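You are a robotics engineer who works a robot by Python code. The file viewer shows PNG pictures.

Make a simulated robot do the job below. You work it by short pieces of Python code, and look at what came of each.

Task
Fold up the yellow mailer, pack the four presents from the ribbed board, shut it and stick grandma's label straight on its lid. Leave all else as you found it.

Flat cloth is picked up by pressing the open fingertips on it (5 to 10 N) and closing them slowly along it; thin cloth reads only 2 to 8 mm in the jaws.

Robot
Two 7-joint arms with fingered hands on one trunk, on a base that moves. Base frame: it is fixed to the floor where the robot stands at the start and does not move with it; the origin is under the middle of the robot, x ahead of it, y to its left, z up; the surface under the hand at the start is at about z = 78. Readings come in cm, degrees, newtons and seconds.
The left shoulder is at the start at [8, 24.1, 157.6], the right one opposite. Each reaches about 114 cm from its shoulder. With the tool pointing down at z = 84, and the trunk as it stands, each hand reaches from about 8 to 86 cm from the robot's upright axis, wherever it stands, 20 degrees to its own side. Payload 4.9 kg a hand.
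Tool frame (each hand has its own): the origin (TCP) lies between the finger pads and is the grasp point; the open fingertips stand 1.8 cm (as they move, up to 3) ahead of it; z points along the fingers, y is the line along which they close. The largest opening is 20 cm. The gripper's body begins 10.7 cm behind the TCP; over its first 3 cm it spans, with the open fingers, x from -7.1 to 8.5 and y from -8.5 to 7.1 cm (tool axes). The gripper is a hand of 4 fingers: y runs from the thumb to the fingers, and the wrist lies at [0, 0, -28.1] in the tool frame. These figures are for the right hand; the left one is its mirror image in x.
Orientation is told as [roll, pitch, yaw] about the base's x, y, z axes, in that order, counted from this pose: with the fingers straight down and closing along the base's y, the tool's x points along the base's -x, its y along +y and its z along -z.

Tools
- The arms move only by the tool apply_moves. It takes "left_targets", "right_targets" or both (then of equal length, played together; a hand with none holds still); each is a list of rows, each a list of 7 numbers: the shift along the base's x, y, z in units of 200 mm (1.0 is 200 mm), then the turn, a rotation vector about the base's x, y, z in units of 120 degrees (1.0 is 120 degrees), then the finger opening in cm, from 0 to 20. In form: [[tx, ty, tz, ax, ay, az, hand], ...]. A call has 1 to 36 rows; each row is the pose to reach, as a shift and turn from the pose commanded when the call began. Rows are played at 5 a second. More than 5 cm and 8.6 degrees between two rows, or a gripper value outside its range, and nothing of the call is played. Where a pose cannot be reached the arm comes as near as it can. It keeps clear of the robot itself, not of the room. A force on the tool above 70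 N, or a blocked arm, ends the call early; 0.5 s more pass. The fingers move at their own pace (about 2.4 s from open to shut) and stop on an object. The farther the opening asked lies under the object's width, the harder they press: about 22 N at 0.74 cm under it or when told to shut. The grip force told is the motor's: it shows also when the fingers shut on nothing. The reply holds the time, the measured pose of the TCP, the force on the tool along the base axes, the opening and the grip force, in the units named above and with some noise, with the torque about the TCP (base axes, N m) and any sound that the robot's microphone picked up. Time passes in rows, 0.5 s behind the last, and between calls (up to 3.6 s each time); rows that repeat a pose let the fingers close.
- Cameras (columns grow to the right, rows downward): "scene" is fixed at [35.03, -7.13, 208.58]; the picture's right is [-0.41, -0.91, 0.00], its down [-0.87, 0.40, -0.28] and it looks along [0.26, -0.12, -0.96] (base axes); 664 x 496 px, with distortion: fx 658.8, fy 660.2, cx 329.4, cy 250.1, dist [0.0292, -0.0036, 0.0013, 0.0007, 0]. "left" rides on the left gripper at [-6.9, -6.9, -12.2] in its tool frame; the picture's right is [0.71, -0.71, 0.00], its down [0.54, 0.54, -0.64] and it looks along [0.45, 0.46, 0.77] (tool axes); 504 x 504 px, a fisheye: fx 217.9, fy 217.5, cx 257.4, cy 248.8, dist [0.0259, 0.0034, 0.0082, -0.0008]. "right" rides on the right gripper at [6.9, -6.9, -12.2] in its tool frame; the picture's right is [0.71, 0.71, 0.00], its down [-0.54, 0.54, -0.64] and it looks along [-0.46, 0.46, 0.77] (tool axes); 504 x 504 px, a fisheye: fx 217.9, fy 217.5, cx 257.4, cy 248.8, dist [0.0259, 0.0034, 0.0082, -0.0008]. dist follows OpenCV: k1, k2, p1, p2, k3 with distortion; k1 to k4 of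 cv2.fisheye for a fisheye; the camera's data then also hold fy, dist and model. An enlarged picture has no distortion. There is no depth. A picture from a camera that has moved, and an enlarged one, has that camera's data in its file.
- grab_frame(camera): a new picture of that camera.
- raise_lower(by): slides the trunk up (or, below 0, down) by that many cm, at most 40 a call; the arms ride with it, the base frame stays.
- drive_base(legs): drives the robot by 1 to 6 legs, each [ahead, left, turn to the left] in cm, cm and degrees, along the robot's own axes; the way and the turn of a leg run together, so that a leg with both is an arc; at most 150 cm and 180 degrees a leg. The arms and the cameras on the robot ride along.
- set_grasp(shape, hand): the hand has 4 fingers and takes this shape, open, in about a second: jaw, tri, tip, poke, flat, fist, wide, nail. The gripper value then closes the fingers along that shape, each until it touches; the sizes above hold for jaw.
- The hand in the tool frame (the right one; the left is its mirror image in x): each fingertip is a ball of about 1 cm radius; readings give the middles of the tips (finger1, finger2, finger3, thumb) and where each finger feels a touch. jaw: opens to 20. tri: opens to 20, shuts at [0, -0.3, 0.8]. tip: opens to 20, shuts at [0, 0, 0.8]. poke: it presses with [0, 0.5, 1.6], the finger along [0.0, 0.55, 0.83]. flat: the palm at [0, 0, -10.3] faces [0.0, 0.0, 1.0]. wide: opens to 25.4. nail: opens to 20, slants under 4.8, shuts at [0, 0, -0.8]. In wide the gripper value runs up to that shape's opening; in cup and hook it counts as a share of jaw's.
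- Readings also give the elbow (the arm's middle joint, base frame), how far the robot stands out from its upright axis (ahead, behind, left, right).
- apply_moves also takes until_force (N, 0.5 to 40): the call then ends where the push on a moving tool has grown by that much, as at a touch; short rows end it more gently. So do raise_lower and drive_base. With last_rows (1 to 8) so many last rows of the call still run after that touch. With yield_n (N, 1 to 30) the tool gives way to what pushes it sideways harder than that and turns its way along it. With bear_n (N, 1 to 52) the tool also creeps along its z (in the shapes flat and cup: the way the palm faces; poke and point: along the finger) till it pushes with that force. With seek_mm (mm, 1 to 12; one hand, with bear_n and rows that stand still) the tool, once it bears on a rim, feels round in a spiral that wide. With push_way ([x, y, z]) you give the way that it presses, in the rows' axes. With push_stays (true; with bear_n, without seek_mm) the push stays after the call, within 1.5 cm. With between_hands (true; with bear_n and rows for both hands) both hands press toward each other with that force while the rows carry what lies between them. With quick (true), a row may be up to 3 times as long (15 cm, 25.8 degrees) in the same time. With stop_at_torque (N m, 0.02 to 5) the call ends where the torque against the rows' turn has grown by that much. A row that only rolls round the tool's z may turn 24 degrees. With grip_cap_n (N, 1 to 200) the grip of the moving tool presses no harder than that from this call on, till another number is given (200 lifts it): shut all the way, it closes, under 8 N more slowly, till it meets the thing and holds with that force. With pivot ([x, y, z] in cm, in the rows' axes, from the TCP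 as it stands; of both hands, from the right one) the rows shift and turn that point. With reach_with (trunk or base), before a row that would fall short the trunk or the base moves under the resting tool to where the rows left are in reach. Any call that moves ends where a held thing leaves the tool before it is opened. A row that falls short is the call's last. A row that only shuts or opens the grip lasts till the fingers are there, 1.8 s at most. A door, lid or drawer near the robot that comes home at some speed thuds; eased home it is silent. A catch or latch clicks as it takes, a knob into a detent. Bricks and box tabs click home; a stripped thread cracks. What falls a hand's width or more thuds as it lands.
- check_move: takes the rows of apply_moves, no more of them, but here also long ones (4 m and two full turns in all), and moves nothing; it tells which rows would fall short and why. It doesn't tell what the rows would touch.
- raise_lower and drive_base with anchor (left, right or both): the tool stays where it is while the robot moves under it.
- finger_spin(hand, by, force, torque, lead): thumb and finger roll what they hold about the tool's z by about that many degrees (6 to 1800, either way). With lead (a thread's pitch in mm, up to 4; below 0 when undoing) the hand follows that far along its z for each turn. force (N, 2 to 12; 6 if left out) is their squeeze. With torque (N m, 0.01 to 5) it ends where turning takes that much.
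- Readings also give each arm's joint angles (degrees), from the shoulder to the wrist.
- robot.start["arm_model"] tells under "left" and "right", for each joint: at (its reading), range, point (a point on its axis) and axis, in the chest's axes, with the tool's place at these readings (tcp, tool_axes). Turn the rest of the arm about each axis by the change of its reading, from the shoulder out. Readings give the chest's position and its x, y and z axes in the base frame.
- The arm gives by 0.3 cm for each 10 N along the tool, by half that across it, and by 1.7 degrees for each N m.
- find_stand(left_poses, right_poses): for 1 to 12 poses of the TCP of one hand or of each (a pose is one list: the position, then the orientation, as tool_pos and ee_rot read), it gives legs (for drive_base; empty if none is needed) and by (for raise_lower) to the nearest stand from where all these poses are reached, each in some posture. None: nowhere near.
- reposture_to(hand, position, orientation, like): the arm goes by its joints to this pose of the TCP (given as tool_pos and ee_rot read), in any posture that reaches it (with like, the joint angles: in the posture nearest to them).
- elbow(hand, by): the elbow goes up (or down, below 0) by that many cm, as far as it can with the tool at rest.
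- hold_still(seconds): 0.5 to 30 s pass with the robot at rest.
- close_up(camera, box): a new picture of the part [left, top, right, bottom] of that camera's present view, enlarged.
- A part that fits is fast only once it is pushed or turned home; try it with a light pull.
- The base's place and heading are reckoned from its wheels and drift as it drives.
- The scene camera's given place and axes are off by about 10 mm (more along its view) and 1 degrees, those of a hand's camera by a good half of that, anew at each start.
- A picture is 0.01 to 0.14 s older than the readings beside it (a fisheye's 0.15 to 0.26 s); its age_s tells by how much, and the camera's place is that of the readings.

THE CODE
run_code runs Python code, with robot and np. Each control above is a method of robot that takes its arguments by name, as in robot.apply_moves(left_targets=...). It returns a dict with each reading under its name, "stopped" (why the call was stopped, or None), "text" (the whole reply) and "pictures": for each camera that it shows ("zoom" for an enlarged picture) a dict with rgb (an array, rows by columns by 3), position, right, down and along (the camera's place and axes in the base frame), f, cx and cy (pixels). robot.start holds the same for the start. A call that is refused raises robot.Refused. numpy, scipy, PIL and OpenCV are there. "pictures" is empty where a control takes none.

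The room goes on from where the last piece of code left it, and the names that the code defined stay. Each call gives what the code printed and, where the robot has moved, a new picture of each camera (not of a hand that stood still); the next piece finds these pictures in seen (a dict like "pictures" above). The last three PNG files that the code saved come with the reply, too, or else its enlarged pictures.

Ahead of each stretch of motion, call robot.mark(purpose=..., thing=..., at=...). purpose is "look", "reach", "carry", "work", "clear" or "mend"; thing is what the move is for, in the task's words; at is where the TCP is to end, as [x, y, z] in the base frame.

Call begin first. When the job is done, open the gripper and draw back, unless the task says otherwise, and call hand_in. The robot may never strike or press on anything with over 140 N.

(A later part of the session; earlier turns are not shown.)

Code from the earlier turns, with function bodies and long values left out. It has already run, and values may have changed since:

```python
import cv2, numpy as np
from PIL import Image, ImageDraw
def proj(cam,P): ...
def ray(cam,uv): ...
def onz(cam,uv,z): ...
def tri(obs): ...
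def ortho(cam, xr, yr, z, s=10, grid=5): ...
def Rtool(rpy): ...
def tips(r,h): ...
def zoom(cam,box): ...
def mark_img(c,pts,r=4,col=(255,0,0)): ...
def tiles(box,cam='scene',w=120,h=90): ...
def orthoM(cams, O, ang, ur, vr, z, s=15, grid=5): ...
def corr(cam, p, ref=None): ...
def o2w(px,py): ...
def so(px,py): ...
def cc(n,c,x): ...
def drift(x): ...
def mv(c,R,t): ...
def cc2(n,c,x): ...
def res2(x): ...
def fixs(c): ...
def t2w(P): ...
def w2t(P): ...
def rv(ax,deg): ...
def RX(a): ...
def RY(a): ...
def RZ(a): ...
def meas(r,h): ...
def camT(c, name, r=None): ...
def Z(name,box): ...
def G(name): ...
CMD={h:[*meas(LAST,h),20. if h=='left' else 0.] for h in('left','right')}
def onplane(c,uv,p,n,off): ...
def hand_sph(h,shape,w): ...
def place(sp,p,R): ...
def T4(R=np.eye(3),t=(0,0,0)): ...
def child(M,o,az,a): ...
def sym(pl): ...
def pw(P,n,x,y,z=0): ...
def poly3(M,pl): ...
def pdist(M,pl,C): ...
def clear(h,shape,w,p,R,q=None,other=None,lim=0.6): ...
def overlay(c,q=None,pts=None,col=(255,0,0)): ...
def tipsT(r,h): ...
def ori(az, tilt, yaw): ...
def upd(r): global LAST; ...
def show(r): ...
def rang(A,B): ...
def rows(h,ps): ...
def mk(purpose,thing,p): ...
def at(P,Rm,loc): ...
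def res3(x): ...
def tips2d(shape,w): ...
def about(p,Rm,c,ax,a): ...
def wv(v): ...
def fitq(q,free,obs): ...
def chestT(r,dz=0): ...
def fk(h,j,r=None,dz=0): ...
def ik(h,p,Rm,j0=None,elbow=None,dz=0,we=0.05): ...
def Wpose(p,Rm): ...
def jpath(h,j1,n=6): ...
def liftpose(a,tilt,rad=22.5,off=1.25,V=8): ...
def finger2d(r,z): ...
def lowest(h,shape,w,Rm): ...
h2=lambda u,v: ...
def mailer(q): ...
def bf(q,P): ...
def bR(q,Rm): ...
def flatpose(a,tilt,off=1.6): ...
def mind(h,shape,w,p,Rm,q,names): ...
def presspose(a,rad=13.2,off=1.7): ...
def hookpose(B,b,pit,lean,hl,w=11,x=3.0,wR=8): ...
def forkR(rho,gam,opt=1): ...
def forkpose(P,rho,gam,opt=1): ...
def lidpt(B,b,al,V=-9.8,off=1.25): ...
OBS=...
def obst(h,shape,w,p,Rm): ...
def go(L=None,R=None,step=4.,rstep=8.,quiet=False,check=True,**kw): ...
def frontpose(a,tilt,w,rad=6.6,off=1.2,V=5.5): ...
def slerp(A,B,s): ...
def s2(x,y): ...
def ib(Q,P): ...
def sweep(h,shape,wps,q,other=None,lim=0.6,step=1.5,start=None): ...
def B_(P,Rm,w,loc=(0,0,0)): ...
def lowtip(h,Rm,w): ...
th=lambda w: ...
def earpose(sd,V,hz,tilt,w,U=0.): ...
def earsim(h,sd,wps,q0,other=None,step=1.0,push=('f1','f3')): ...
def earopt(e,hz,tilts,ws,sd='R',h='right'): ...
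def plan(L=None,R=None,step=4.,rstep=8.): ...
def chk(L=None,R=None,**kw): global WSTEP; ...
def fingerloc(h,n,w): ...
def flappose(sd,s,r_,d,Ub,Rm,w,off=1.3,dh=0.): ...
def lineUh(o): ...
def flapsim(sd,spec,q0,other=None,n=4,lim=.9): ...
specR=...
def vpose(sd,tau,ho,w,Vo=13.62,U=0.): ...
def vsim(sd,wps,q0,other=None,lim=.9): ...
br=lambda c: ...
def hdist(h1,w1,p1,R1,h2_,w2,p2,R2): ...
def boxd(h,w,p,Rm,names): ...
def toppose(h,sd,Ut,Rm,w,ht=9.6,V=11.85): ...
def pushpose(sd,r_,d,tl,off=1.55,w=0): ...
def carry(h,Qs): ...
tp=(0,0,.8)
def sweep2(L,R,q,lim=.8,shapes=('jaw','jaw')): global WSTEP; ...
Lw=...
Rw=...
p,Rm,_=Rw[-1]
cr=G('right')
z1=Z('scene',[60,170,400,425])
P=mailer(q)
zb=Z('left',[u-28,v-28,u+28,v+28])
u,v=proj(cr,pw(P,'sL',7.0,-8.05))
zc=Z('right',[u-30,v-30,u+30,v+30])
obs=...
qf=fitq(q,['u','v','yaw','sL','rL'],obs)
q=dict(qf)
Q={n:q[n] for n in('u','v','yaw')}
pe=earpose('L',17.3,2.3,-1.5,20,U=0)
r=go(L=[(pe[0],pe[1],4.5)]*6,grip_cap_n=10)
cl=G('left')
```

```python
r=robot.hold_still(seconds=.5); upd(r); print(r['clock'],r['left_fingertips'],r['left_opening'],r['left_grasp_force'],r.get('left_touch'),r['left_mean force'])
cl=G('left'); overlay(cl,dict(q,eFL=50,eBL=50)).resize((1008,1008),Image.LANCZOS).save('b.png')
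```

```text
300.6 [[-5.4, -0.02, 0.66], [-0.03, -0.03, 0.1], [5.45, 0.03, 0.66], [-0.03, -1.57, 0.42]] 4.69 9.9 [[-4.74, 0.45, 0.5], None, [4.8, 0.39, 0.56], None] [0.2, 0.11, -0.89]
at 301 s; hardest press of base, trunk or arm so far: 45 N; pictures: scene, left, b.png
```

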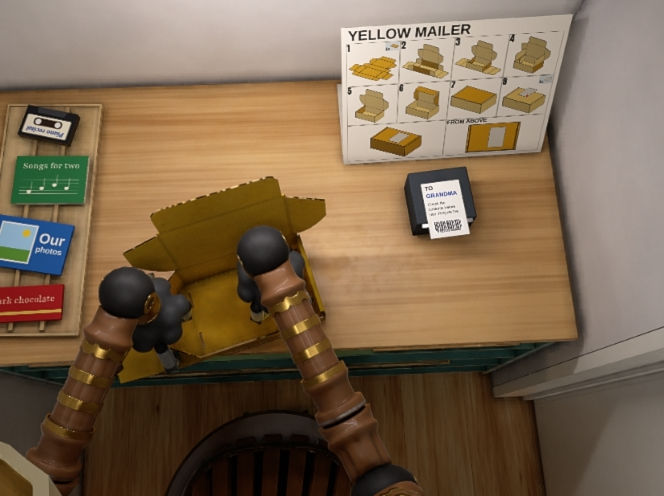

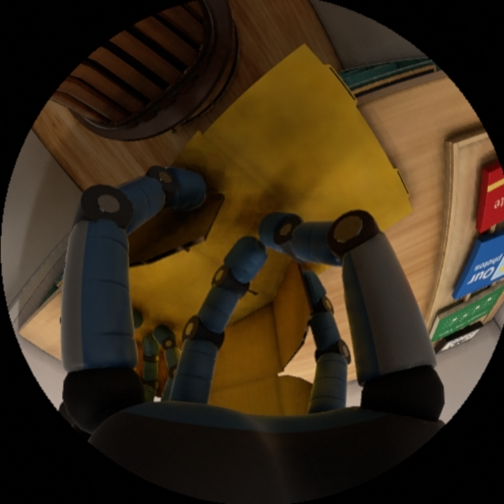

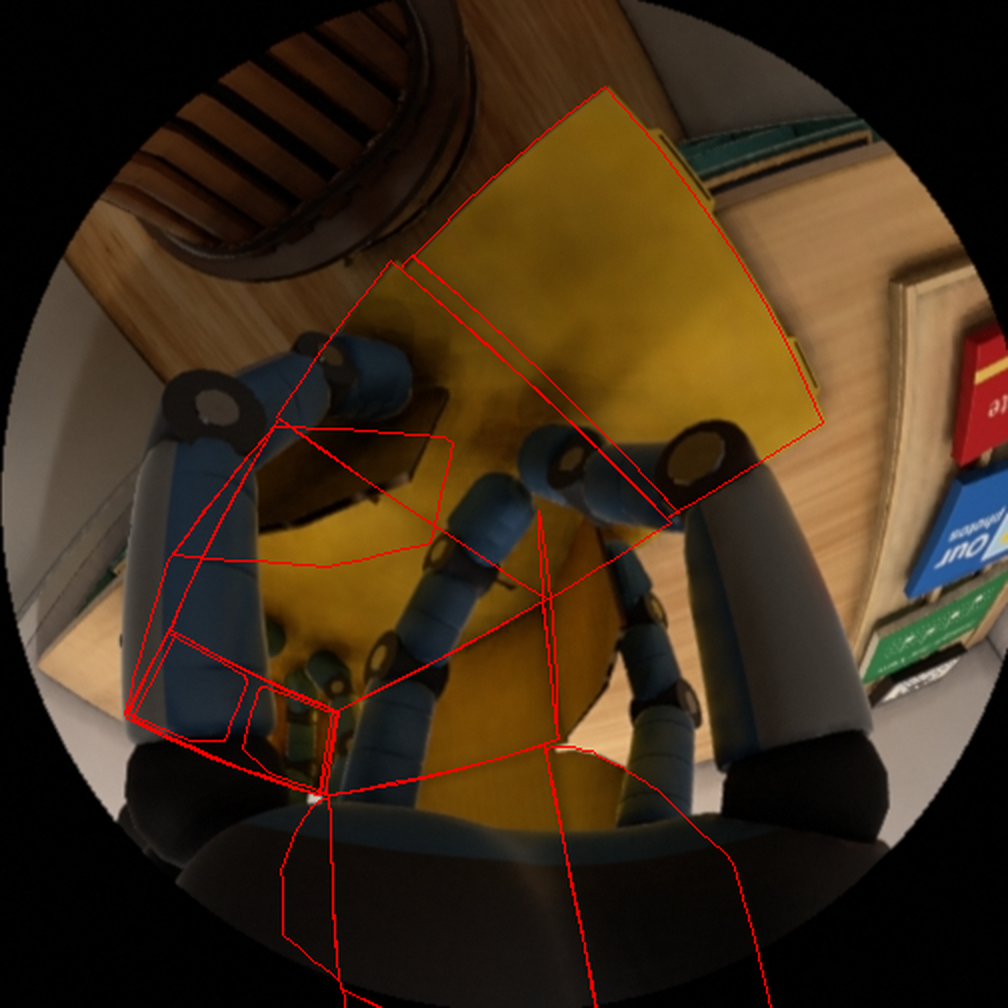

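```python
WSTEP=100
p,Rm,_=CMD['left']
r=go(L=[(p,Rm,4.5)]*5,grip_cap_n=200,quiet=True)
WSTEP=1.0
print(r['clock'],r['left_fingertips'],r['left_opening'],r['left_grasp_force'],r.get('left_touch'),r['left_mean force'])
cl=G('left'); overlay(cl,dict(q,eFL=50,eBL=50)).resize((1008,1008),Image.LANCZOS).save('b.png')
```

```text
303.2 [[-3.41, 0.01, 0.91], [0.02, 3.18, 0.77], [3.31, -0.02, 0.74], [0.0, -3.24, 0.84]] 4.57 0.1 [[-2.8, 0.68, 0.81], None, [2.8, 0.68, 0.75], None] [0.06, 1.49, 0.04]
at 303 s; hardest press of base, trunk or arm so far: 45 N; pictures: scene, b.png
```

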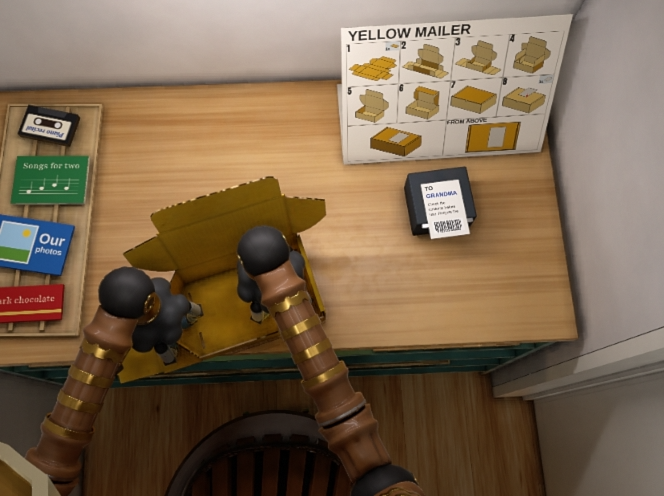

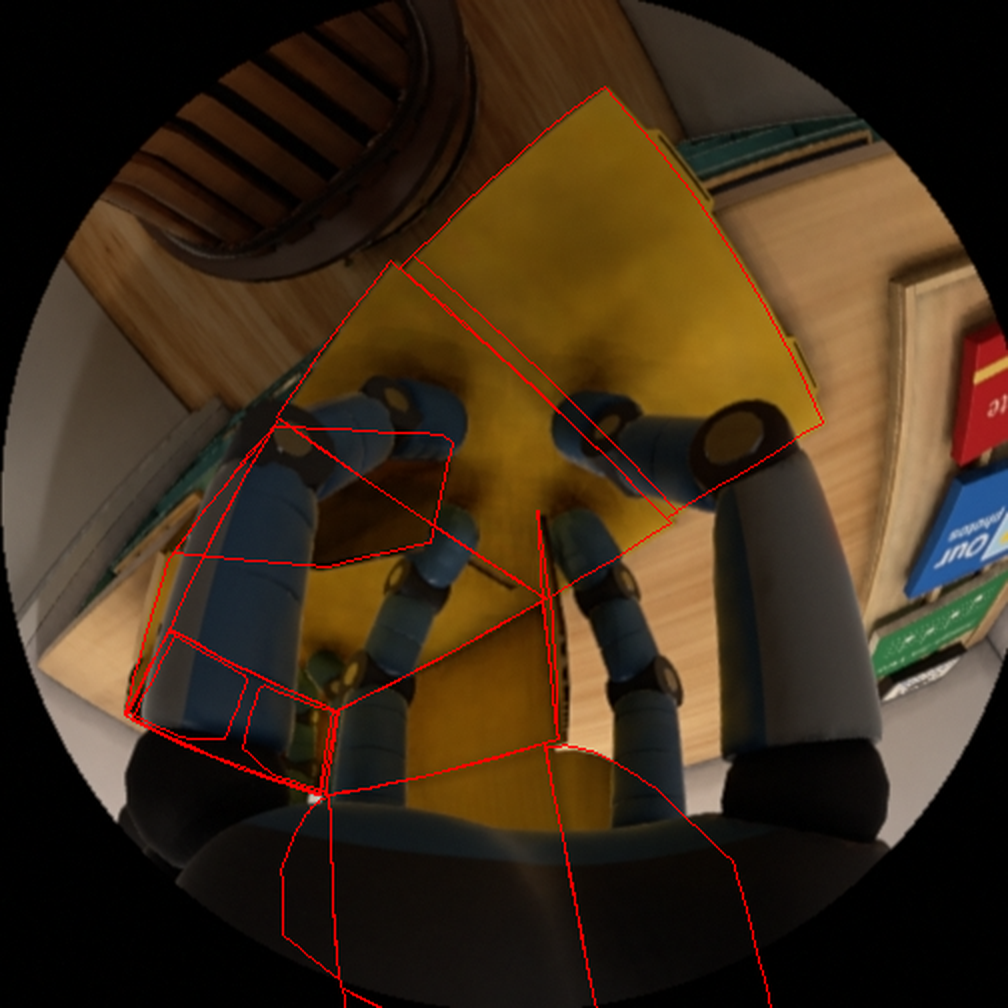

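```python
print(OBS)
c=G('scene'); 
from PIL import Image
Image.fromarray(c['rgb']).resize((1328,992)).save('a.png')
```

```text
{'disp': (array([ 11.2, -39.6,   3.6]), array([6.2, 6.6, 3.6]), -5), 'label': (array([  8. , -39.3,   7.4]), array([6. , 3.9, 0.2]), -5)}
at 303 s; hardest press of base, trunk or arm so far: 45 N; pictures: a.png
```

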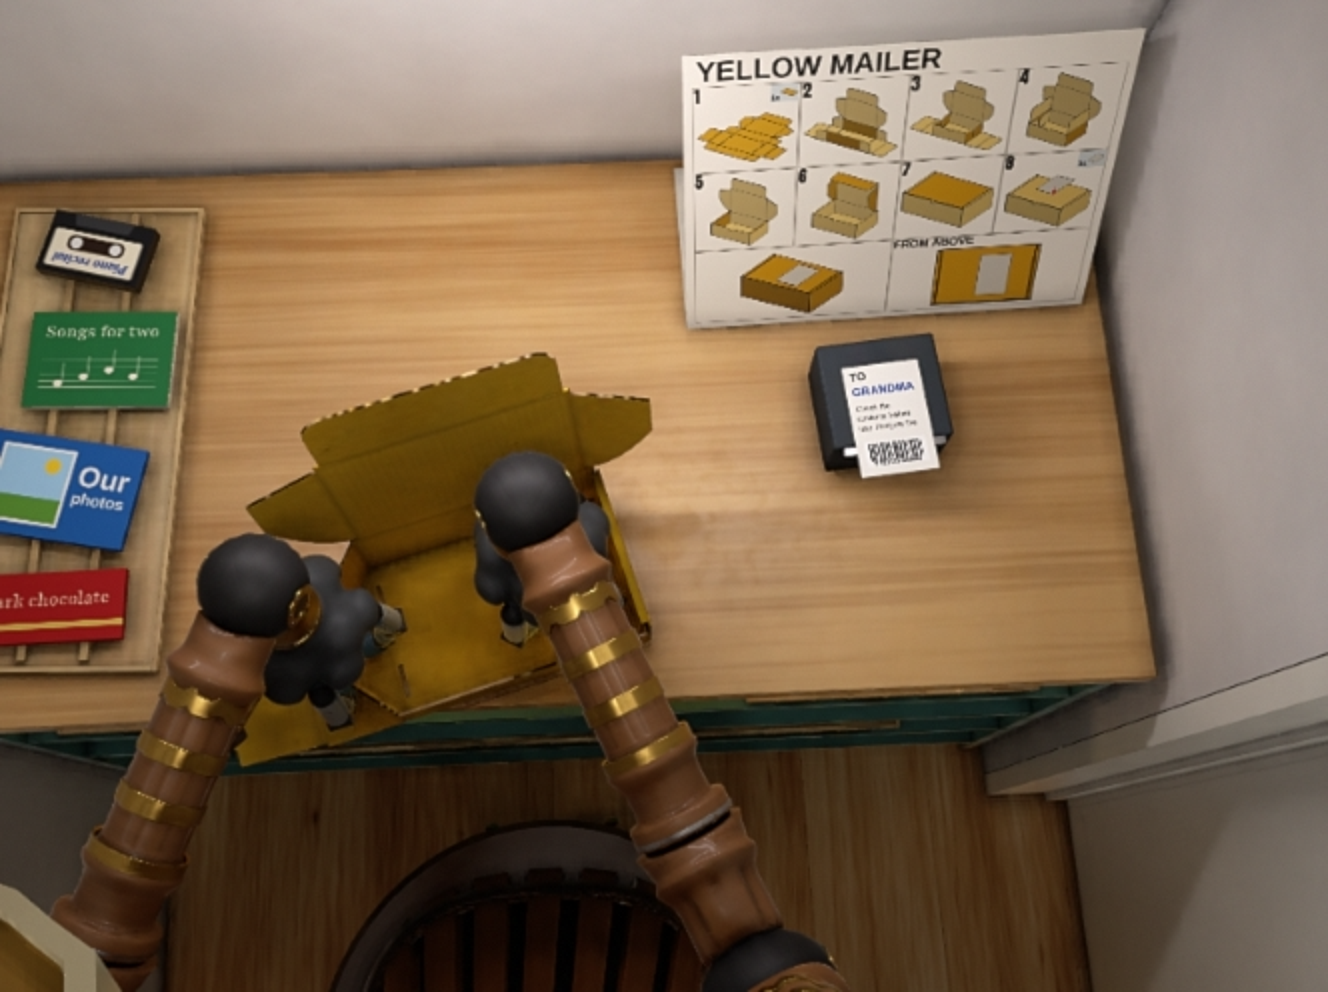

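```python
oth=('right','jaw',3.5,CMD['right'][0],CMD['right'][1])
E1=[earpose('L',*a,4.5) for a in((15.2,2.5,10),(12.8,3.0,19),(11.4,3.4,25),(10.4,3.8,33))]
qe=earsim('left','L',[tuple(CMD['left'])]+E1,dict(q,eFL=40,eBL=40),oth)
chk(L=E1)
E2=[earpose('L',11.8,3.5,25,4.5),earpose('L',13.4,3.6,20,4.5),earpose('L',14.2,7,18,4.5,U=-.5),earpose('L',16,10.5,10,4.5,U=-2.5)]
chk(L=E1+E2)
print(specR if 'specR' in globals() else None)
print(WSTEP)
c=G('left'); br(c).resize((1008,1008)).save('a.png')
```

```text
[-0.1 17.4  3.2] 4.5 ['eFL 50 lev 7.0 h 2.1', 'eBL 52 lev 7.2 h 2.0'] []
[-0.1 16.7  3.2] 4.5 ['eFL 55 lev 6.5 h 2.2', 'eBL 57 lev 6.6 h 2.1'] []
[-0.  16.   3.2] 4.5 ['eFL 61 lev 6.0 h 2.2', 'eBL 62 lev 6.1 h 2.1'] []
[-0.  15.3  3.3] 4.5 ['eFL 68 lev 5.6 h 2.2', 'eBL 68 lev 5.6 h 2.2'] []
[-0.  14.6  3.4] 4.5 ['eFL 76 lev 5.2 h 2.4', 'eBL 76 lev 5.3 h 2.3'] []
[ 0.  13.8  3.6] 4.5 ['eFL 85 lev 4.9 h 2.6', 'eBL 85 lev 5.0 h 2.5'] []
[-0.  13.1  3.8] 4.5 ['eFL 95 lev 4.7 h 2.7', 'eBL 95 lev 4.8 h 2.7'] ['eFL/f22 0.7', 'eBL/f22 0.7', 'wL/f31 0.5']
[ 0.  12.4  3.9] 4.5 ['eFL 103 lev 4.7 h 2.9', 'eBL 103 lev 4.7 h 2.9'] ['eFL/f22 0.3', 'eBL/f22 0.3', 'wL/f31 0.3']
[ 0.  11.7  4.1] 4.5 ['eFL 111 lev 4.7 h 3.1', 'eBL 111 lev 4.8 h 3.1'] ['eFL/f22 0.2', 'eBL/f22 0.3', 'wL/f31 0.2']
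[-0.  10.8  4.5] 4.5 ['eFL 122 lev 5.0 h 3.5', 'eBL 121 lev 5.0 h 3.5'] ['F/f11 0.6', 'eFL/f22 0.7', 'eBL/f22 0.7', 'wL/f31 0.1']
every row is in reach
every row is in reach
[(0, 0, 8.4, -10, array([[-0.59, -0.51,  0.63],
       [-0.32,  0.86,  0.39],
       [-0.74,  0.03, -0.67]]), 9, 1.3, -0.4), (0, 0, 6.2, -6.4, array([[-0.59, -0.51,  0.63],
       [-0.32,  0.86,  0.39],
       [-0.74,  0.03, -0.67]]), 9, 1.3, -0.3), (7, 7, 5.7, -5.2, array([[-0.6 , -0.49,  0.63],
       [-0.29,  0.87,  0.39],
       [-0.74,  0.05, -0.67]]), 9, 1.3, -0.4), (25, 18, 5.5, -4.8, array([[-0.67, -0.41,  0.62],
       [-0.16,  0.89,  0.42],
       [-0.72,  0.18, -0.67]]), 8.5, 1.3, -0.3), (45, 26, 5.4, -4.6, array([[-0.77, -0.29,  0.57],
       [-0.01,  0.9 ,  0.44],
       [-0.64,  0.34, -0.69]]), 7.5), (66, 33, 5.3, -4.6, array([[-0.86, -0.1 ,  0.51],
       [ 0.16,  0.87,  0.46],
       [-0.49,  0.47, -0.73]]), 7.5), (88, 42, 5.2, -4.4, array([[-0.9 ,  0.19,  0.4 ],
       [ 0.37,  0.81,  0.45],
       [-0.24,  0.55, -0.8 ]]), 7.5), (90, 64, 5, -3.9, array([[-0.83,  0.53,  0.19],
       [ 0.56,  0.72,  0.41],
       [ 0.08,  0.45, -0.89]]), 7.5), (90, 85, 4.3, -3.4, array([[-0.71,  0.71,  0.  ],
       [ 0.66,  0.66,  0.34],
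       [ 0.24,  0.24, -0.94]]), 7.5)]
1.0
at 303 s; hardest press of base, trunk or arm so far: 45 N; pictures: scene, a.png
```

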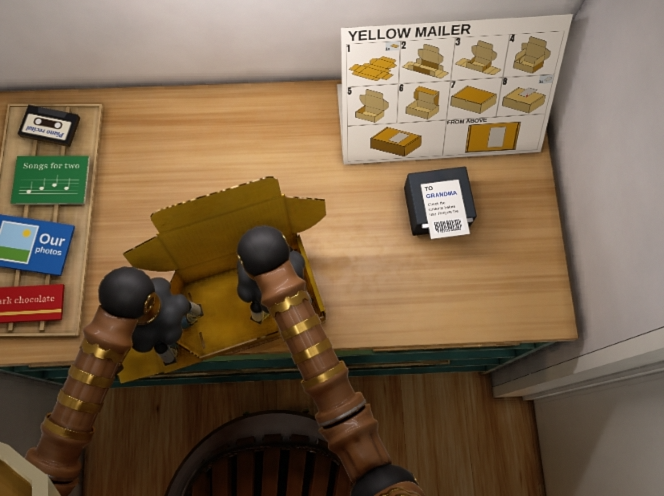

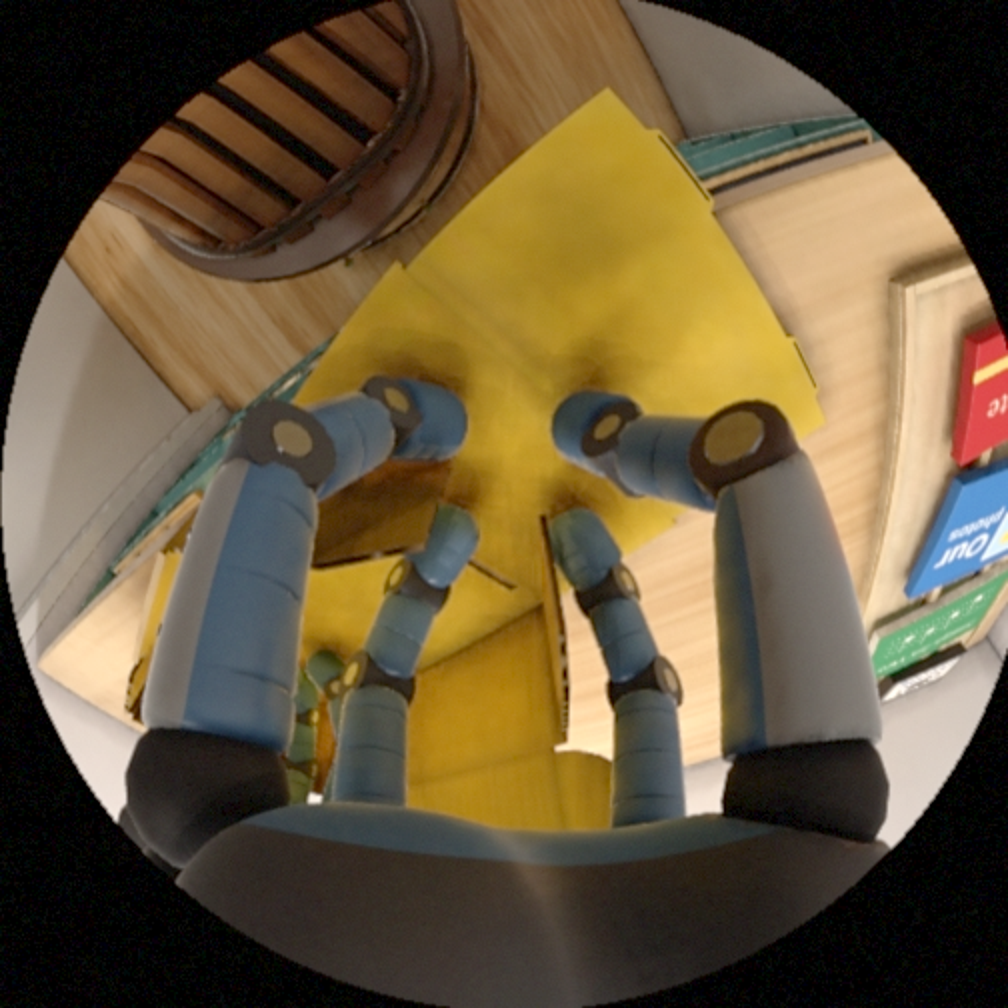

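```python
mk('work','left ears of the yellow mailer',E1[-1][0])
r=go(L=E1,step=.7,until_force=14)
print(ib(Q,meas(r,'left')[0]))
c=G('left'); br(c).resize((1008,1008)).save('a.png')
zs=Z('scene',[90,180,350,400]); overlay(zs,dict(q,eFL=118,eBL=118)).save('b.png')
```

```text
t 306.4 stopped: None trunk 149.65
left jaw p [-9.77  9.57  4.47] z [ 0.15 -0.52 -0.84] y [ 0.22 -0.81  0.55] F [-0.53  3.23 -1.1 ] w 4.55 g 0.1 
    j [-49.2, -22.0, 34.8, 112.6, 40.4, -76.1, -59.5] elbow [-53.65  35.63  28.96]
right jaw p [-5.53 -5.53  2.26] z [ 0. -0. -1.] y [ 0.5   0.87 -0.  ] F [-3.09 -0.9  27.9 ] w 3.45 g 0.0 
    j [3.9, -0.4, -28.1, 100.7, -0.3, -100.3, -36.2] elbow [-43.06 -22.69  26.94]
  > left_touch: [[-5.85, 0.66, -0.47], -, [5.79, 0.69, -0.4], -]
  > right_still pressing with: 28
  > right_touch: [[2.55, 0.05, 1.89], [0.03, 2.57, 1.92], [-2.58, 0.13, 1.97], [0.11, -2.91, 2.01]]
  > left joints allow a turn about the tool's z of: [150.0, -250.0]
  > hardest press of base, trunk or arm so far: 45 N
[ 0.01 10.88  4.47]
at 306 s; hardest press of base, trunk or arm so far: 45 N; pictures: scene, left, a.png, b.png
```

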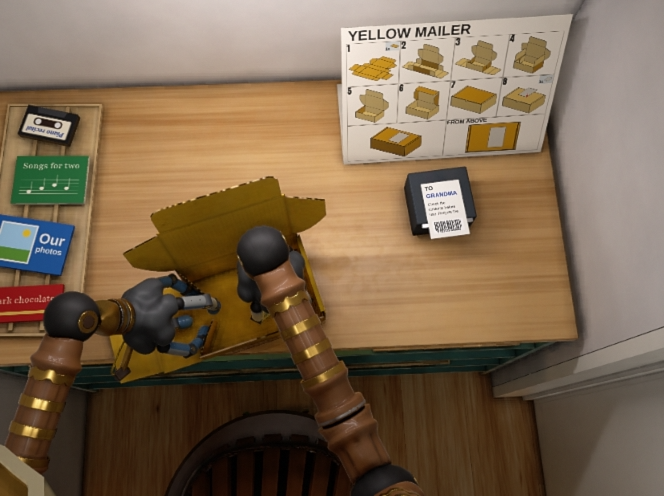

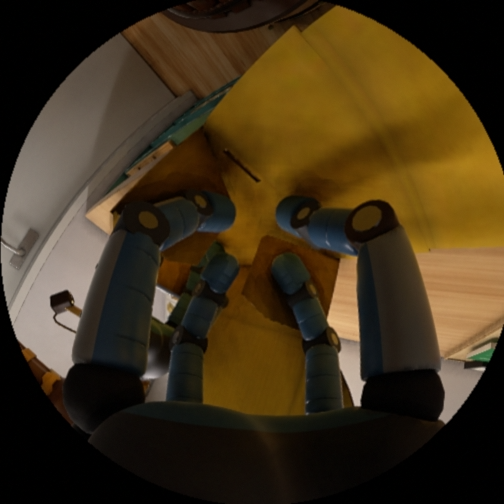

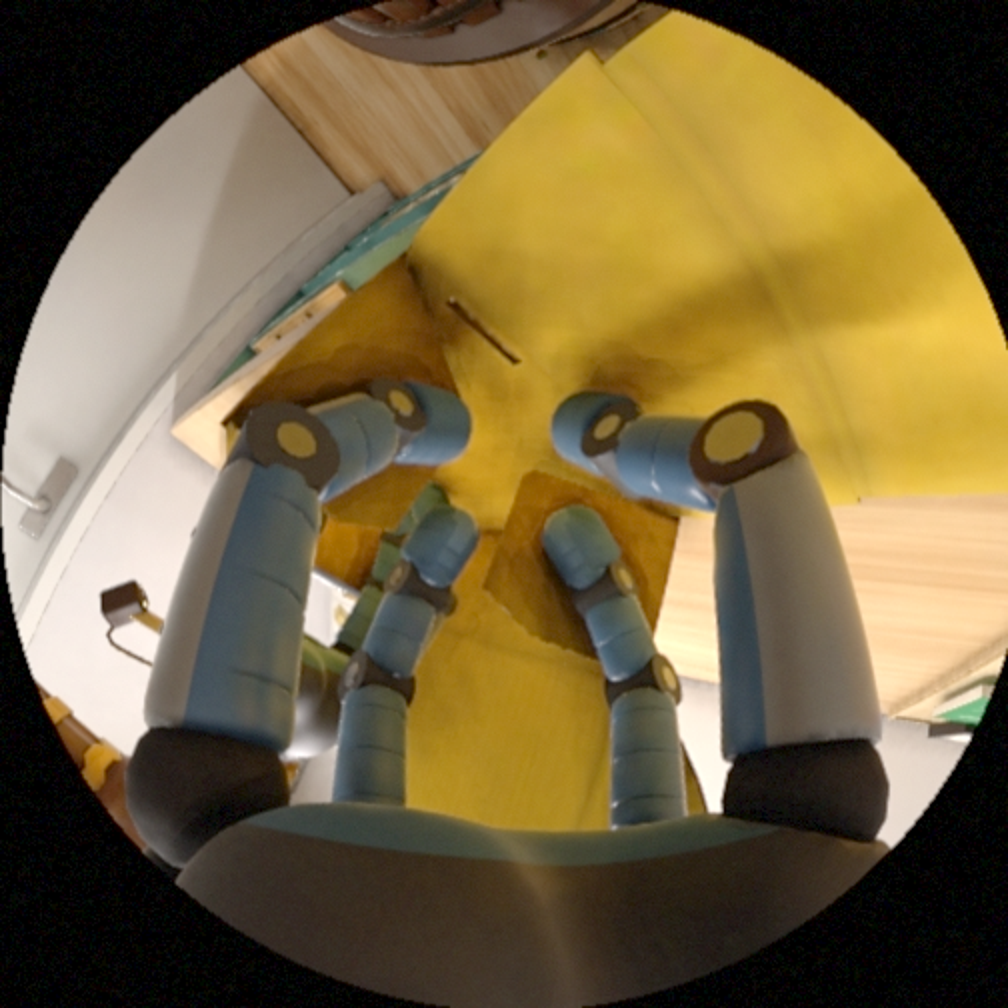

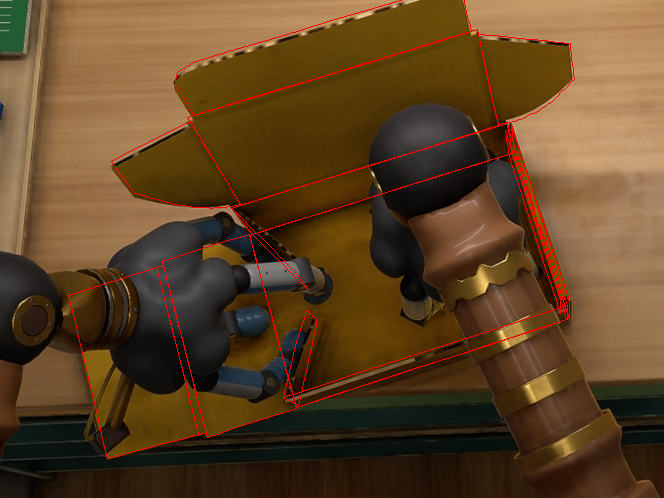

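```python
def oL(az,t,y): return ori(-az,t,-180-y)
specL=[(0,0,8.4,-10,oL(32,48,30),9,1.3,-.4),(0,0,6.2,-6.4,oL(32,48,30),9,1.3,-.3),(7,7,5.7,-5.2,oL(32,48,28),9,1.3,-.4),(25,18,5.5,-4.8,oL(34,48,20),8.5,1.3,-.3),(45,26,5.4,-4.6,oL(38,46,10),7.5),(66,33,5.3,-4.6,oL(42,43,-2),7.5),(88,42,5.2,-4.4,oL(48,37,-18),7.5),(90,64,5,-3.9,oL(65,27,-35),7.5),(90,85,4.3,-3.4,oL(90,20,-45),7.5)]
q.update(eFL=79,eBL=79)
oth=('right','jaw',3.5,CMD['right'][0],CMD['right'][1])
WL=flapsim('L',specL,q,oth)
pre=[flappose('L',0,0,6.5,-10,oL(36,42,25),9,1.3,6.5),flappose('L',0,0,8.4,-10.2,oL(32,48,30),9,1.3,2.2)]
sweep('left','jaw',E2+pre+WL[:2],[dict(q,eFL=100,eBL=100),dict(q,eFL=85,eBL=85)]+[q]*6,oth,lim=1.0)
for x in pre+WL[:3]:
    sp,nm=hand_sph('left','jaw',x[2]); C,r_=place(sp,x[0],x[1]); print(x[0].round(1),{n:C[nm.index(n+'tip')].round(1) for n in('f1','f2','f3','th')},'cam',C[nm.index('cam')].round(1),'wrist',C[-1].round(1))
chk(L=E2+pre+WL)
```

```text
(0, 0, 6.2, -6.4) [-17.3  22.7   3.1] ['iL/f12 -0.5']
(7, 7, 5.7, -5.2) [-16.   22.8   5.5] ['iL/f12 -0.7']
(25, 18, 5.5, -4.8) [-15.1  22.1  10.6] ['iL/f12 -0.5']
(45, 26, 5.4, -4.6) [-14.   19.4  14.4] ['iL/f12 0.1']
(66, 33, 5.3, -4.6) [-12.4  15.4  16.3] ['iL/f1tip 0.1']
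(88, 42, 5.2, -4.4) [-10.6  10.7  15.2] ['iL/f1tip 0.1']
(90, 64, 5, -3.9) [-9.9  9.7 12.2] ['iL/f1tip 0.2']
(90, 85, 4.3, -3.4) [-9.9  9.8  9.7] ['eFL/thtip -0.0', 'iL/f1tip 0.2', 'sL/thtip 0.6', 'tL/f3tip 0.6', 'tL/thtip 0.6', 'eBL/f3tip -0.0', 'sL/f3tip 0.6', 'iL/f2tip 0.2', 'iL/f3tip 0.9']
0 [-10.1  10.8   4.2] 4.5 ['F/f11 0.9', 'eFL/f12 -1.0', 'eBL/f3tip -1.0', 'wL/f31 0.2', 'sL/thtip 0.9']
1 [-10.5  12.3   4.4] 4.5 ['eFL/f1tip -1.0', 'eBL/f3tip -1.0', 'wL/f31 0.4']
2 [-11.2  12.9   7.8] 4.5 ['eFL/f1tip -0.4', 'eBL/f3tip -0.5', 'wL/f31 0.7']
3 [-13.6  14.   11.3] 4.5 ['eFL/f1tip 1.0', 'eBL/f3tip 0.9']
4 [-20.2  22.5   9.5] 9 []
5 [-21.5  23.8   5.6] 9 []
6 [-21.3  23.8   3. ] 9 []
7 [-17.3  22.7   3.1] 9 ['iL/f12 0.3']
[-20.2  22.5   9.5] {'f1': array([-23.8,  22.7,   5.3]), 'f2': array([-20.9,  16.9,   9.6]), 'f3': array([-15.6,  21.9,  12.5]), 'th': array([-18.6,  27.6,   8.2])} cam [-32.2  32.7  13.9] wrist [-37.8  29.   30.4]
[-21.5  23.8   5.6] {'f1': array([-24.5,  24.5,   1. ]), 'f2': array([-22.4,  18.3,   5.2]), 'f3': array([-17.4,  22.8,   9.2]), 'th': array([-19.5,  28.9,   4.9])} cam [-33.6  34.3   9.1] wrist [-41.6  29.7  24.4]
[-21.3  23.8   3. ] {'f1': array([-24.3,  24.5,  -1.6]), 'f2': array([-22.2,  18.4,   2.6]), 'f3': array([-17.2,  22.8,   6.6]), 'th': array([-19.3,  29. ,   2.3])} cam [-33.5  34.3   6.5] wrist [-41.4  29.7  21.8]
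[-17.3  22.7   3.1] {'f1': array([-20.3,  23.4,  -1.5]), 'f2': array([-18.1,  17.2,   2.7]), 'f3': array([-13.1,  21.7,   6.7]), 'th': array([-15.3,  27.8,   2.4])} cam [-29.4  33.2   6.6] wrist [-37.3  28.6  21.9]
[-16.   22.8   5.5] {'f1': array([-19. ,  23.3,   0.9]), 'f2': array([-16.7,  17.3,   5.2]), 'f3': array([-11.8,  22. ,   9. ]), 'th': array([-14.1,  28. ,   4.7])} cam [-28.3  33.1   8.9] wrist [-36.   28.7  24.3]
every row is in reach
at 306 s; hardest press of base, trunk or arm so far: 45 N; pictures: scene
```

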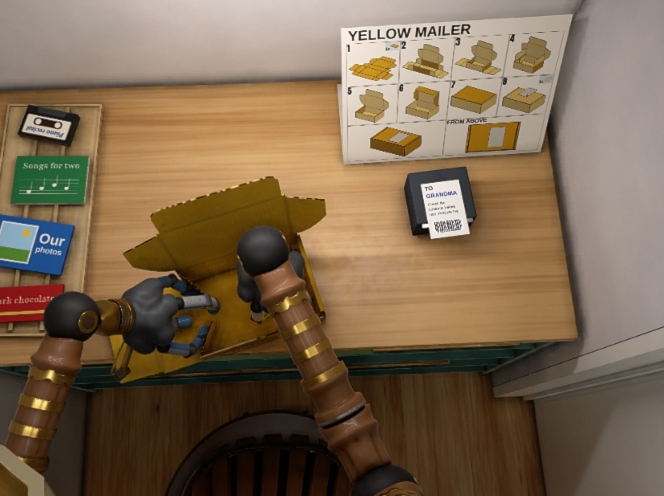

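```python
mk('reach','left flap of the yellow mailer',pre[1][0])
r=go(L=E2+pre,step=[1.5,1.5,2.5,3.5,3.5,2.5])
c=G('left'); I=overlay(dict(c,rgb=np.array(br(c))),q); I.resize((1008,1008)).save('a.png')
zs=Z('scene',[70,180,350,400]); overlay(zs,q).save('b.png'); Image.fromarray(zs['rgb']).save('c.png')
```

```text
t 310.9 stopped: None trunk 149.75
left jaw p [-21.38  23.75   5.65] z [ 0.72 -0.21 -0.67] y [-0.26 -0.97  0.03] F [-0.15 -0.17  0.2 ] w 9.03 g 0.0 
    j [-38.6, -56.9, 10.9, 123.5, -15.8, -21.8, -55.4] elbow [-73.81  46.54  44.01]
right jaw p [-5.39 -5.61  2.29] z [ 0.01 -0.   -1.  ] y [0.49 0.87 0.  ] F [-1.58 -0.63 29.2 ] w 3.5 g 0.1 
    j [3.9, -0.4, -28.0, 100.6, -0.3, -100.0, -36.5] elbow [-43.21 -22.6   27.07]
  > right_still pressing with: 28
  > right_touch: [[2.5, -0.08, 1.89], [0.37, 2.58, 1.86], [-2.56, -0.04, 1.93], [0.2, -2.79, 1.93]]
  > left joints allow a turn about the tool's z of: [190.0, -170.0]
  > hardest press of base, trunk or arm so far: 45 N
at 311 s; hardest press of base, trunk or arm so far: 45 N; pictures: scene, left, a.png, b.png, c.png
```

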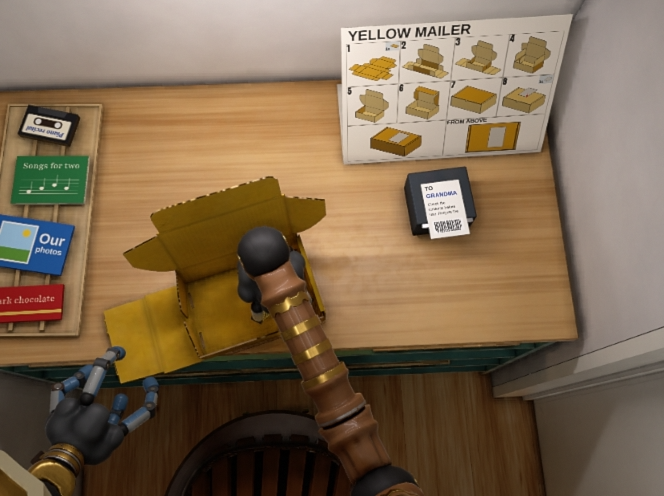

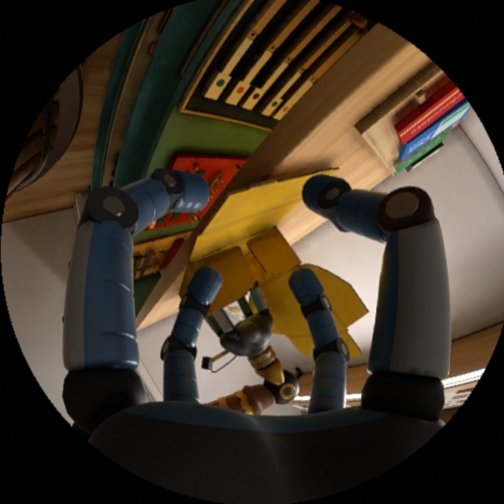

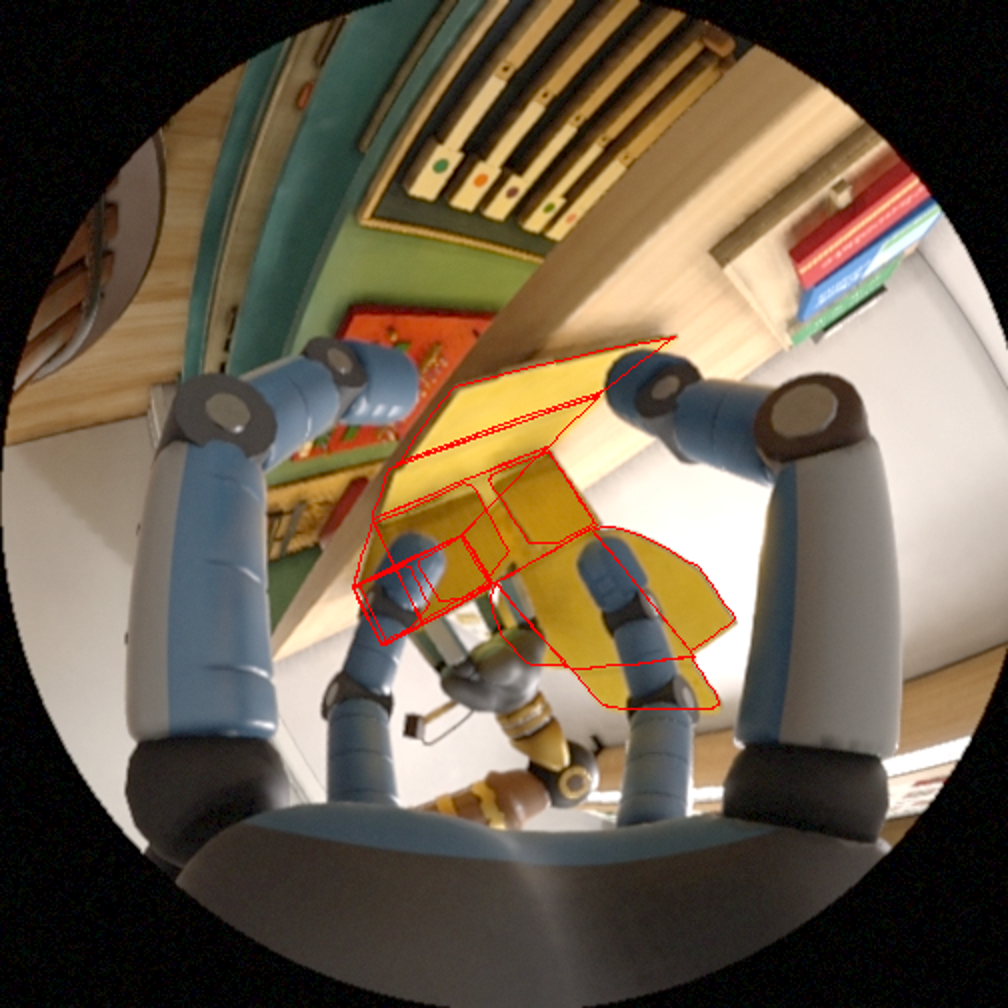

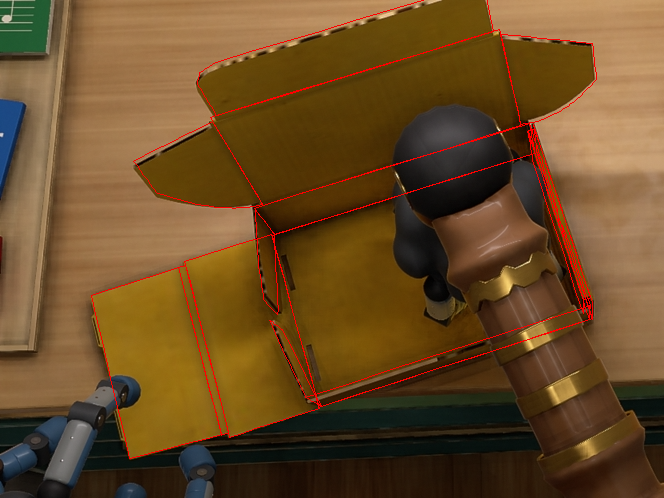

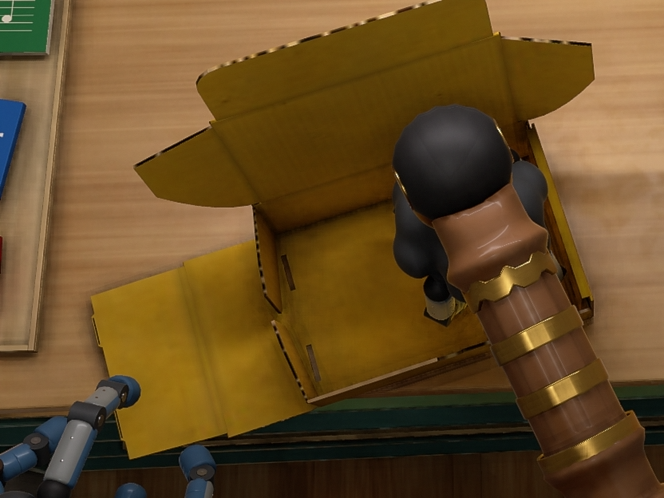

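```python
mk('reach','left flap of the yellow mailer',WL[1][0])
r=go(L=WL[:2],step=[2,1.5],until_force=8,quiet=True); print(r['stopped'],r['left_touch'] if 'left_touch' in r else None)
if not r['stopped']:
    mk('work','left side of the yellow mailer',WL[5][0])
    r=go(L=WL[2:6],step=1.6,rstep=4,until_force=12)
c=G('left'); qq=dict(q,sL=66,rL=33); I=overlay(dict(c,rgb=np.array(br(c))),qq); I.resize((1008,1008)).save('a.png')
zs=Z('scene',[70,180,350,400]); overlay(zs,qq).save('b.png'); Image.fromarray(zs['rgb']).save('c.png')
```

```text
None None
t 321.5 stopped: None trunk 149.81
left jaw p [-12.45  15.45  16.14] z [ 0.62 -0.31 -0.73] y [ 0.13 -0.87  0.48] F [-0.2   0.78  0.3 ] w 7.54 g 0.1 
    j [-45.1, -43.8, 20.2, 137.3, 9.7, -52.0, -40.1] elbow [-65.87  44.71  36.78]
right jaw p [-5.36 -5.6   2.29] z [ 0.  0. -1.] y [0.5  0.87 0.  ] F [-0.1  -1.11 27.6 ] w 3.52 g 0.0 
    j [3.9, -0.4, -28.0, 100.6, -0.2, -100.1, -36.4] elbow [-43.28 -22.68  27.06]
  > left_touch: [[-4.57, 0.58, 1.81], -, -, -]
  > right_still pressing with: 28
  > right_touch: [[2.5, 0.07, 1.91], [-0.04, 2.59, 1.88], [-2.51, -0.12, 1.92], [0.13, -2.89, 1.9]]
  > left joints allow a turn about the tool's z of: [200.0, -130.0]
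  > hardest press of base, trunk or arm so far: 45 N
at 321 s; hardest press of base, trunk or arm so far: 45 N; pictures: scene, left, a.png, b.png, c.png
```

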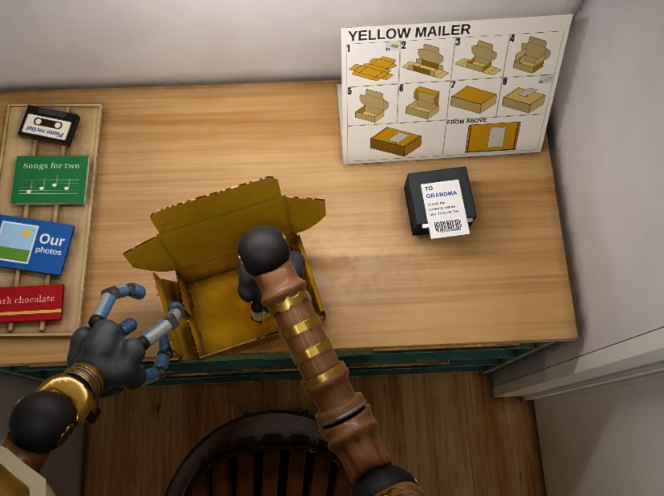

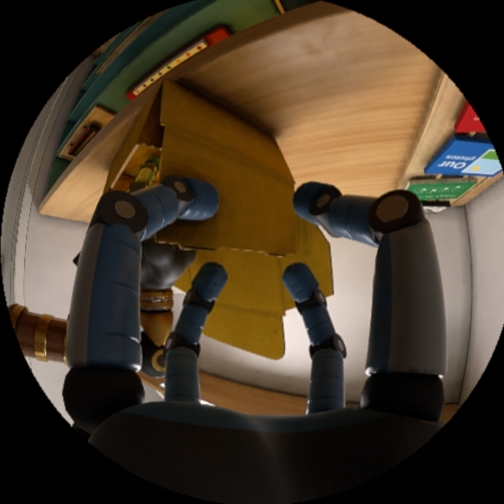

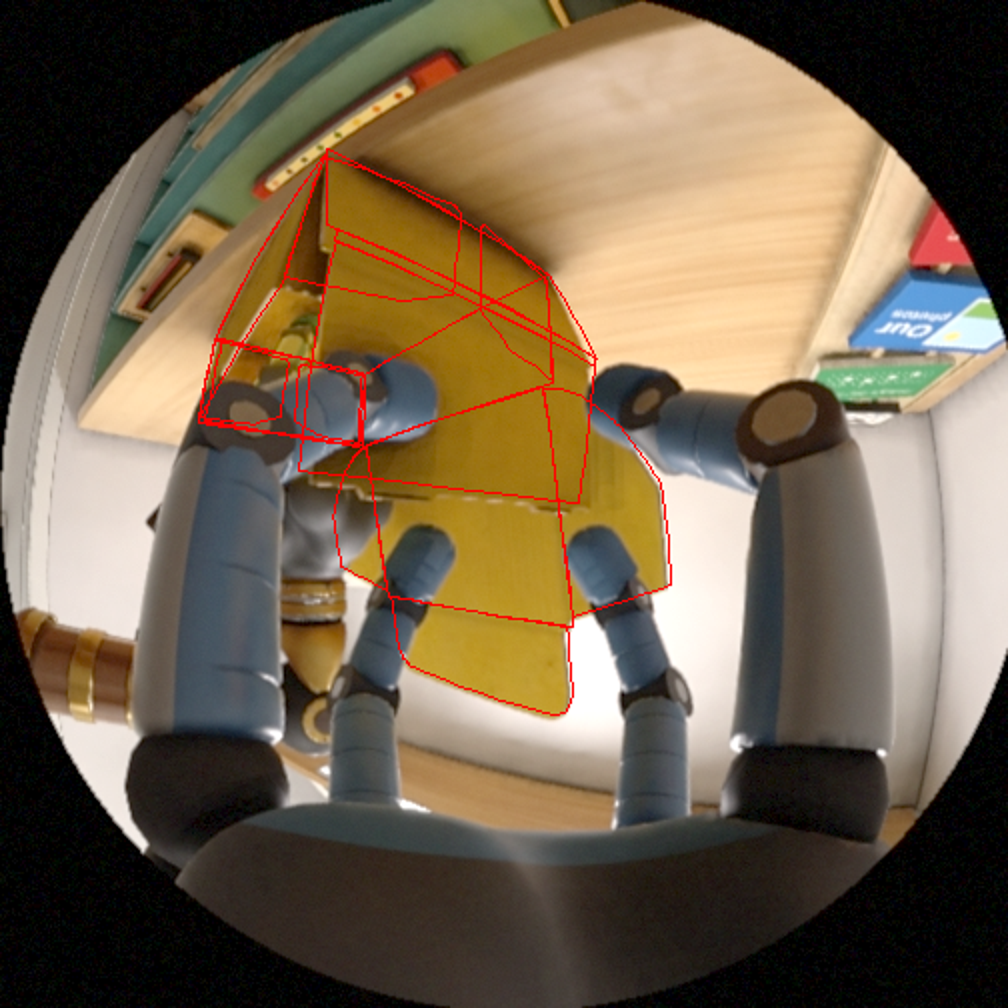

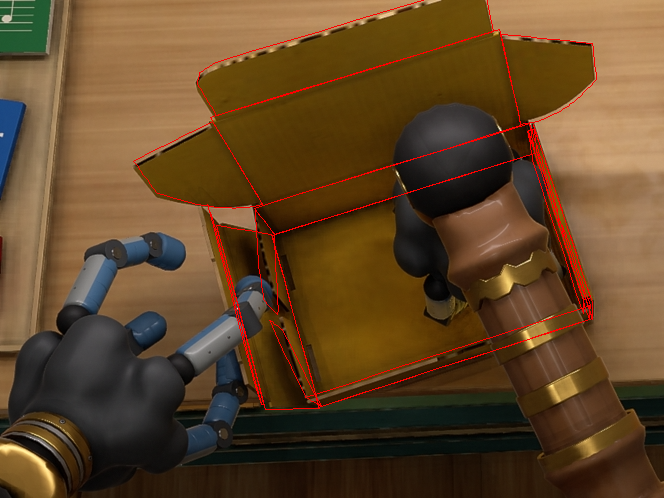

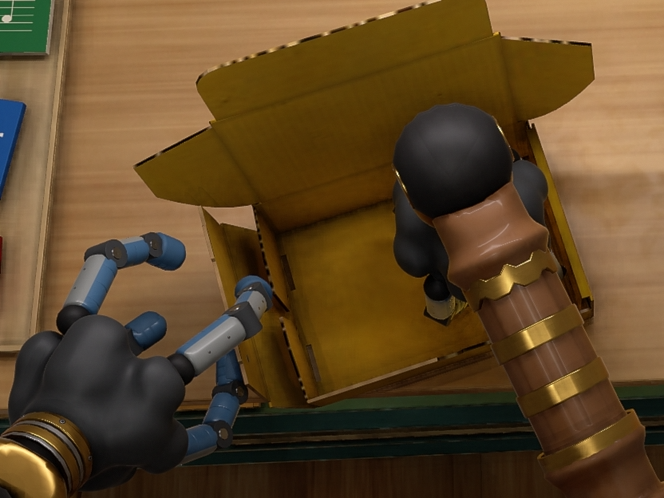

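```python
VP=[vpose('L',20,7.3,7.5),vpose('L',14,6.2,7.5),vpose('L',6,4.6,7.5),vpose('L',0,3.2,7.5)]
oth=('right','jaw',3.5,CMD['right'][0],CMD['right'][1])
vsim('L',[WL[-1]]+VP,q,oth)
for x in WL[6:]+VP: print(hdist('left',x[2],x[0],x[1],'right',3.5,*CMD['right'][:2]))
chk(L=WL[6:]+VP)
CN=[vpose('L',3,5.2,5.5,Vo=14.3),vpose('L',25,6.6,5.5),vpose('L',55,6.6,4.5),vpose('L',61,6.6,3.5,Vo=13.72)]
qq=dict(q,sL=90,rL=115,eFL=90,eBL=90)
sweep('left','jaw',CN,qq,oth,lim=.8,start=VP[-1])
for x in CN: print(obst('left','jaw',x[2],x[0],x[1]), place(hand_sph('left','jaw',x[2])[0],x[0],x[1])[0][-5:].round(1).tolist())
chk(L=WL[6:]+VP+CN)
```

```text
[-0.  11.1  9.7] r 86 d 4.3 ['eBL/f3tip 0.9', 'sL/f3tip 0.6', 'sL/thtip 0.6', 'tL/f3tip 0.6', 'tL/thtip 0.6', 'iL/f1tip 0.3', 'iL/f2tip 0.3']
[ 0.  10.7  9.2] r 92 d 4.5 ['eFL/thtip 0.5', 'eBL/f3tip 0.5', 'sL/f3tip 0.2', 'sL/thtip 0.2', 'tL/f3tip 0.4', 'tL/thtip 0.4', 'iL/f1tip 0.3', 'iL/f2tip 0.3']
[ 0.  10.6  7.8] r 112 d 4.5 ['eFL/thtip 0.5', 'eBL/f3tip 0.5', 'sL/f3tip 0.2', 'sL/thtip 0.2', 'tL/f32 0.8', 'tL/th2 0.8', 'iL/f1tip 0.2', 'iL/f2tip 0.2']
[-0.  10.4  5.7] r 135 d 5.4 ['eFL/thtip 0.5', 'eBL/f3tip 0.5', 'sL/f3tip 0.2', 'sL/thtip 0.2', 'iL/f1tip 0.2', 'iL/f2tip 0.2']
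[-0.  10.3  4. ] r 147 d 6.8 ['eFL/thtip 0.5', 'eBL/f3tip 0.5', 'sL/f3tip 0.2', 'sL/thtip 0.2', 'iL/f1tip 0.2', 'iL/f2tip 0.2', 'hand palm/palm 2.2']
(np.float64(5.4691221887815935), 'f2tip', 'palm')
(np.float64(4.801305966861406), 'f22', 'palm')
(np.float64(5.47755742579828), 'f21', 'palm')
(np.float64(5.0622844602818065), 'f21', 'palm')
(np.float64(4.217654307400724), 'f21', 'palm')
(np.float64(3.577236600356208), 'f21', 'f20')
(np.float64(2.2106133835833806), 'palm', 'palm')
every row is in reach
0 [-10.   10.3   6.1] 5.5 ['sL/f3tip 0.6', 'iL/f12 -1.4']
1 [-10.   10.2   8.4] 5.5 ['sL/f3tip 0.2', 'iL/f12 -1.0', 'eFL/thtip 0.5', 'eBL/f3tip 0.5']
2 [-10.3  11.6   8.9] 4.5 ['eFL/thtip 0.5', 'eBL/f3tip 0.5', 'sL/f3tip 0.2', 'iL/f1tip 0.8']
3 [-10.5  12.1   8.7] 3.5 ['eFL/thtip 0.5', 'eBL/f3tip 0.5', 'sL/f3tip 0.3', 'tL/f1tip 0.6', 'iL/f1tip 0.6']
{'disp': 40.2, 'label': 41.8, 'card': 37.8} [[-19.6, 8.4, 19.3], [-17.0, 9.2, 21.1], [-10.2, 11.2, 23.1], [-10.3, 11.5, 28.1], [-10.4, 11.8, 34.2]]
{'disp': 42.3, 'label': 43.9, 'card': 39.9} [[-20.9, 13.0, 20.4], [-18.5, 14.4, 22.0], [-11.9, 17.1, 23.9], [-12.5, 19.2, 28.4], [-13.2, 21.6, 33.9]]
{'disp': 44.6, 'label': 46.1, 'card': 42.4} [[-22.7, 19.3, 16.5], [-20.5, 21.5, 17.5], [-14.1, 25.0, 18.7], [-15.2, 28.9, 21.6], [-16.5, 33.7, 25.1]]
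{'disp': 45.4, 'label': 46.9, 'card': 43.2} [[-23.0, 20.6, 15.1], [-20.8, 22.8, 16.0], [-14.5, 26.4, 16.9], [-15.7, 30.6, 19.4], [-17.1, 35.7, 22.3]]
every row is in reach
at 321 s; hardest press of base, trunk or arm so far: 45 N; pictures: scene
```

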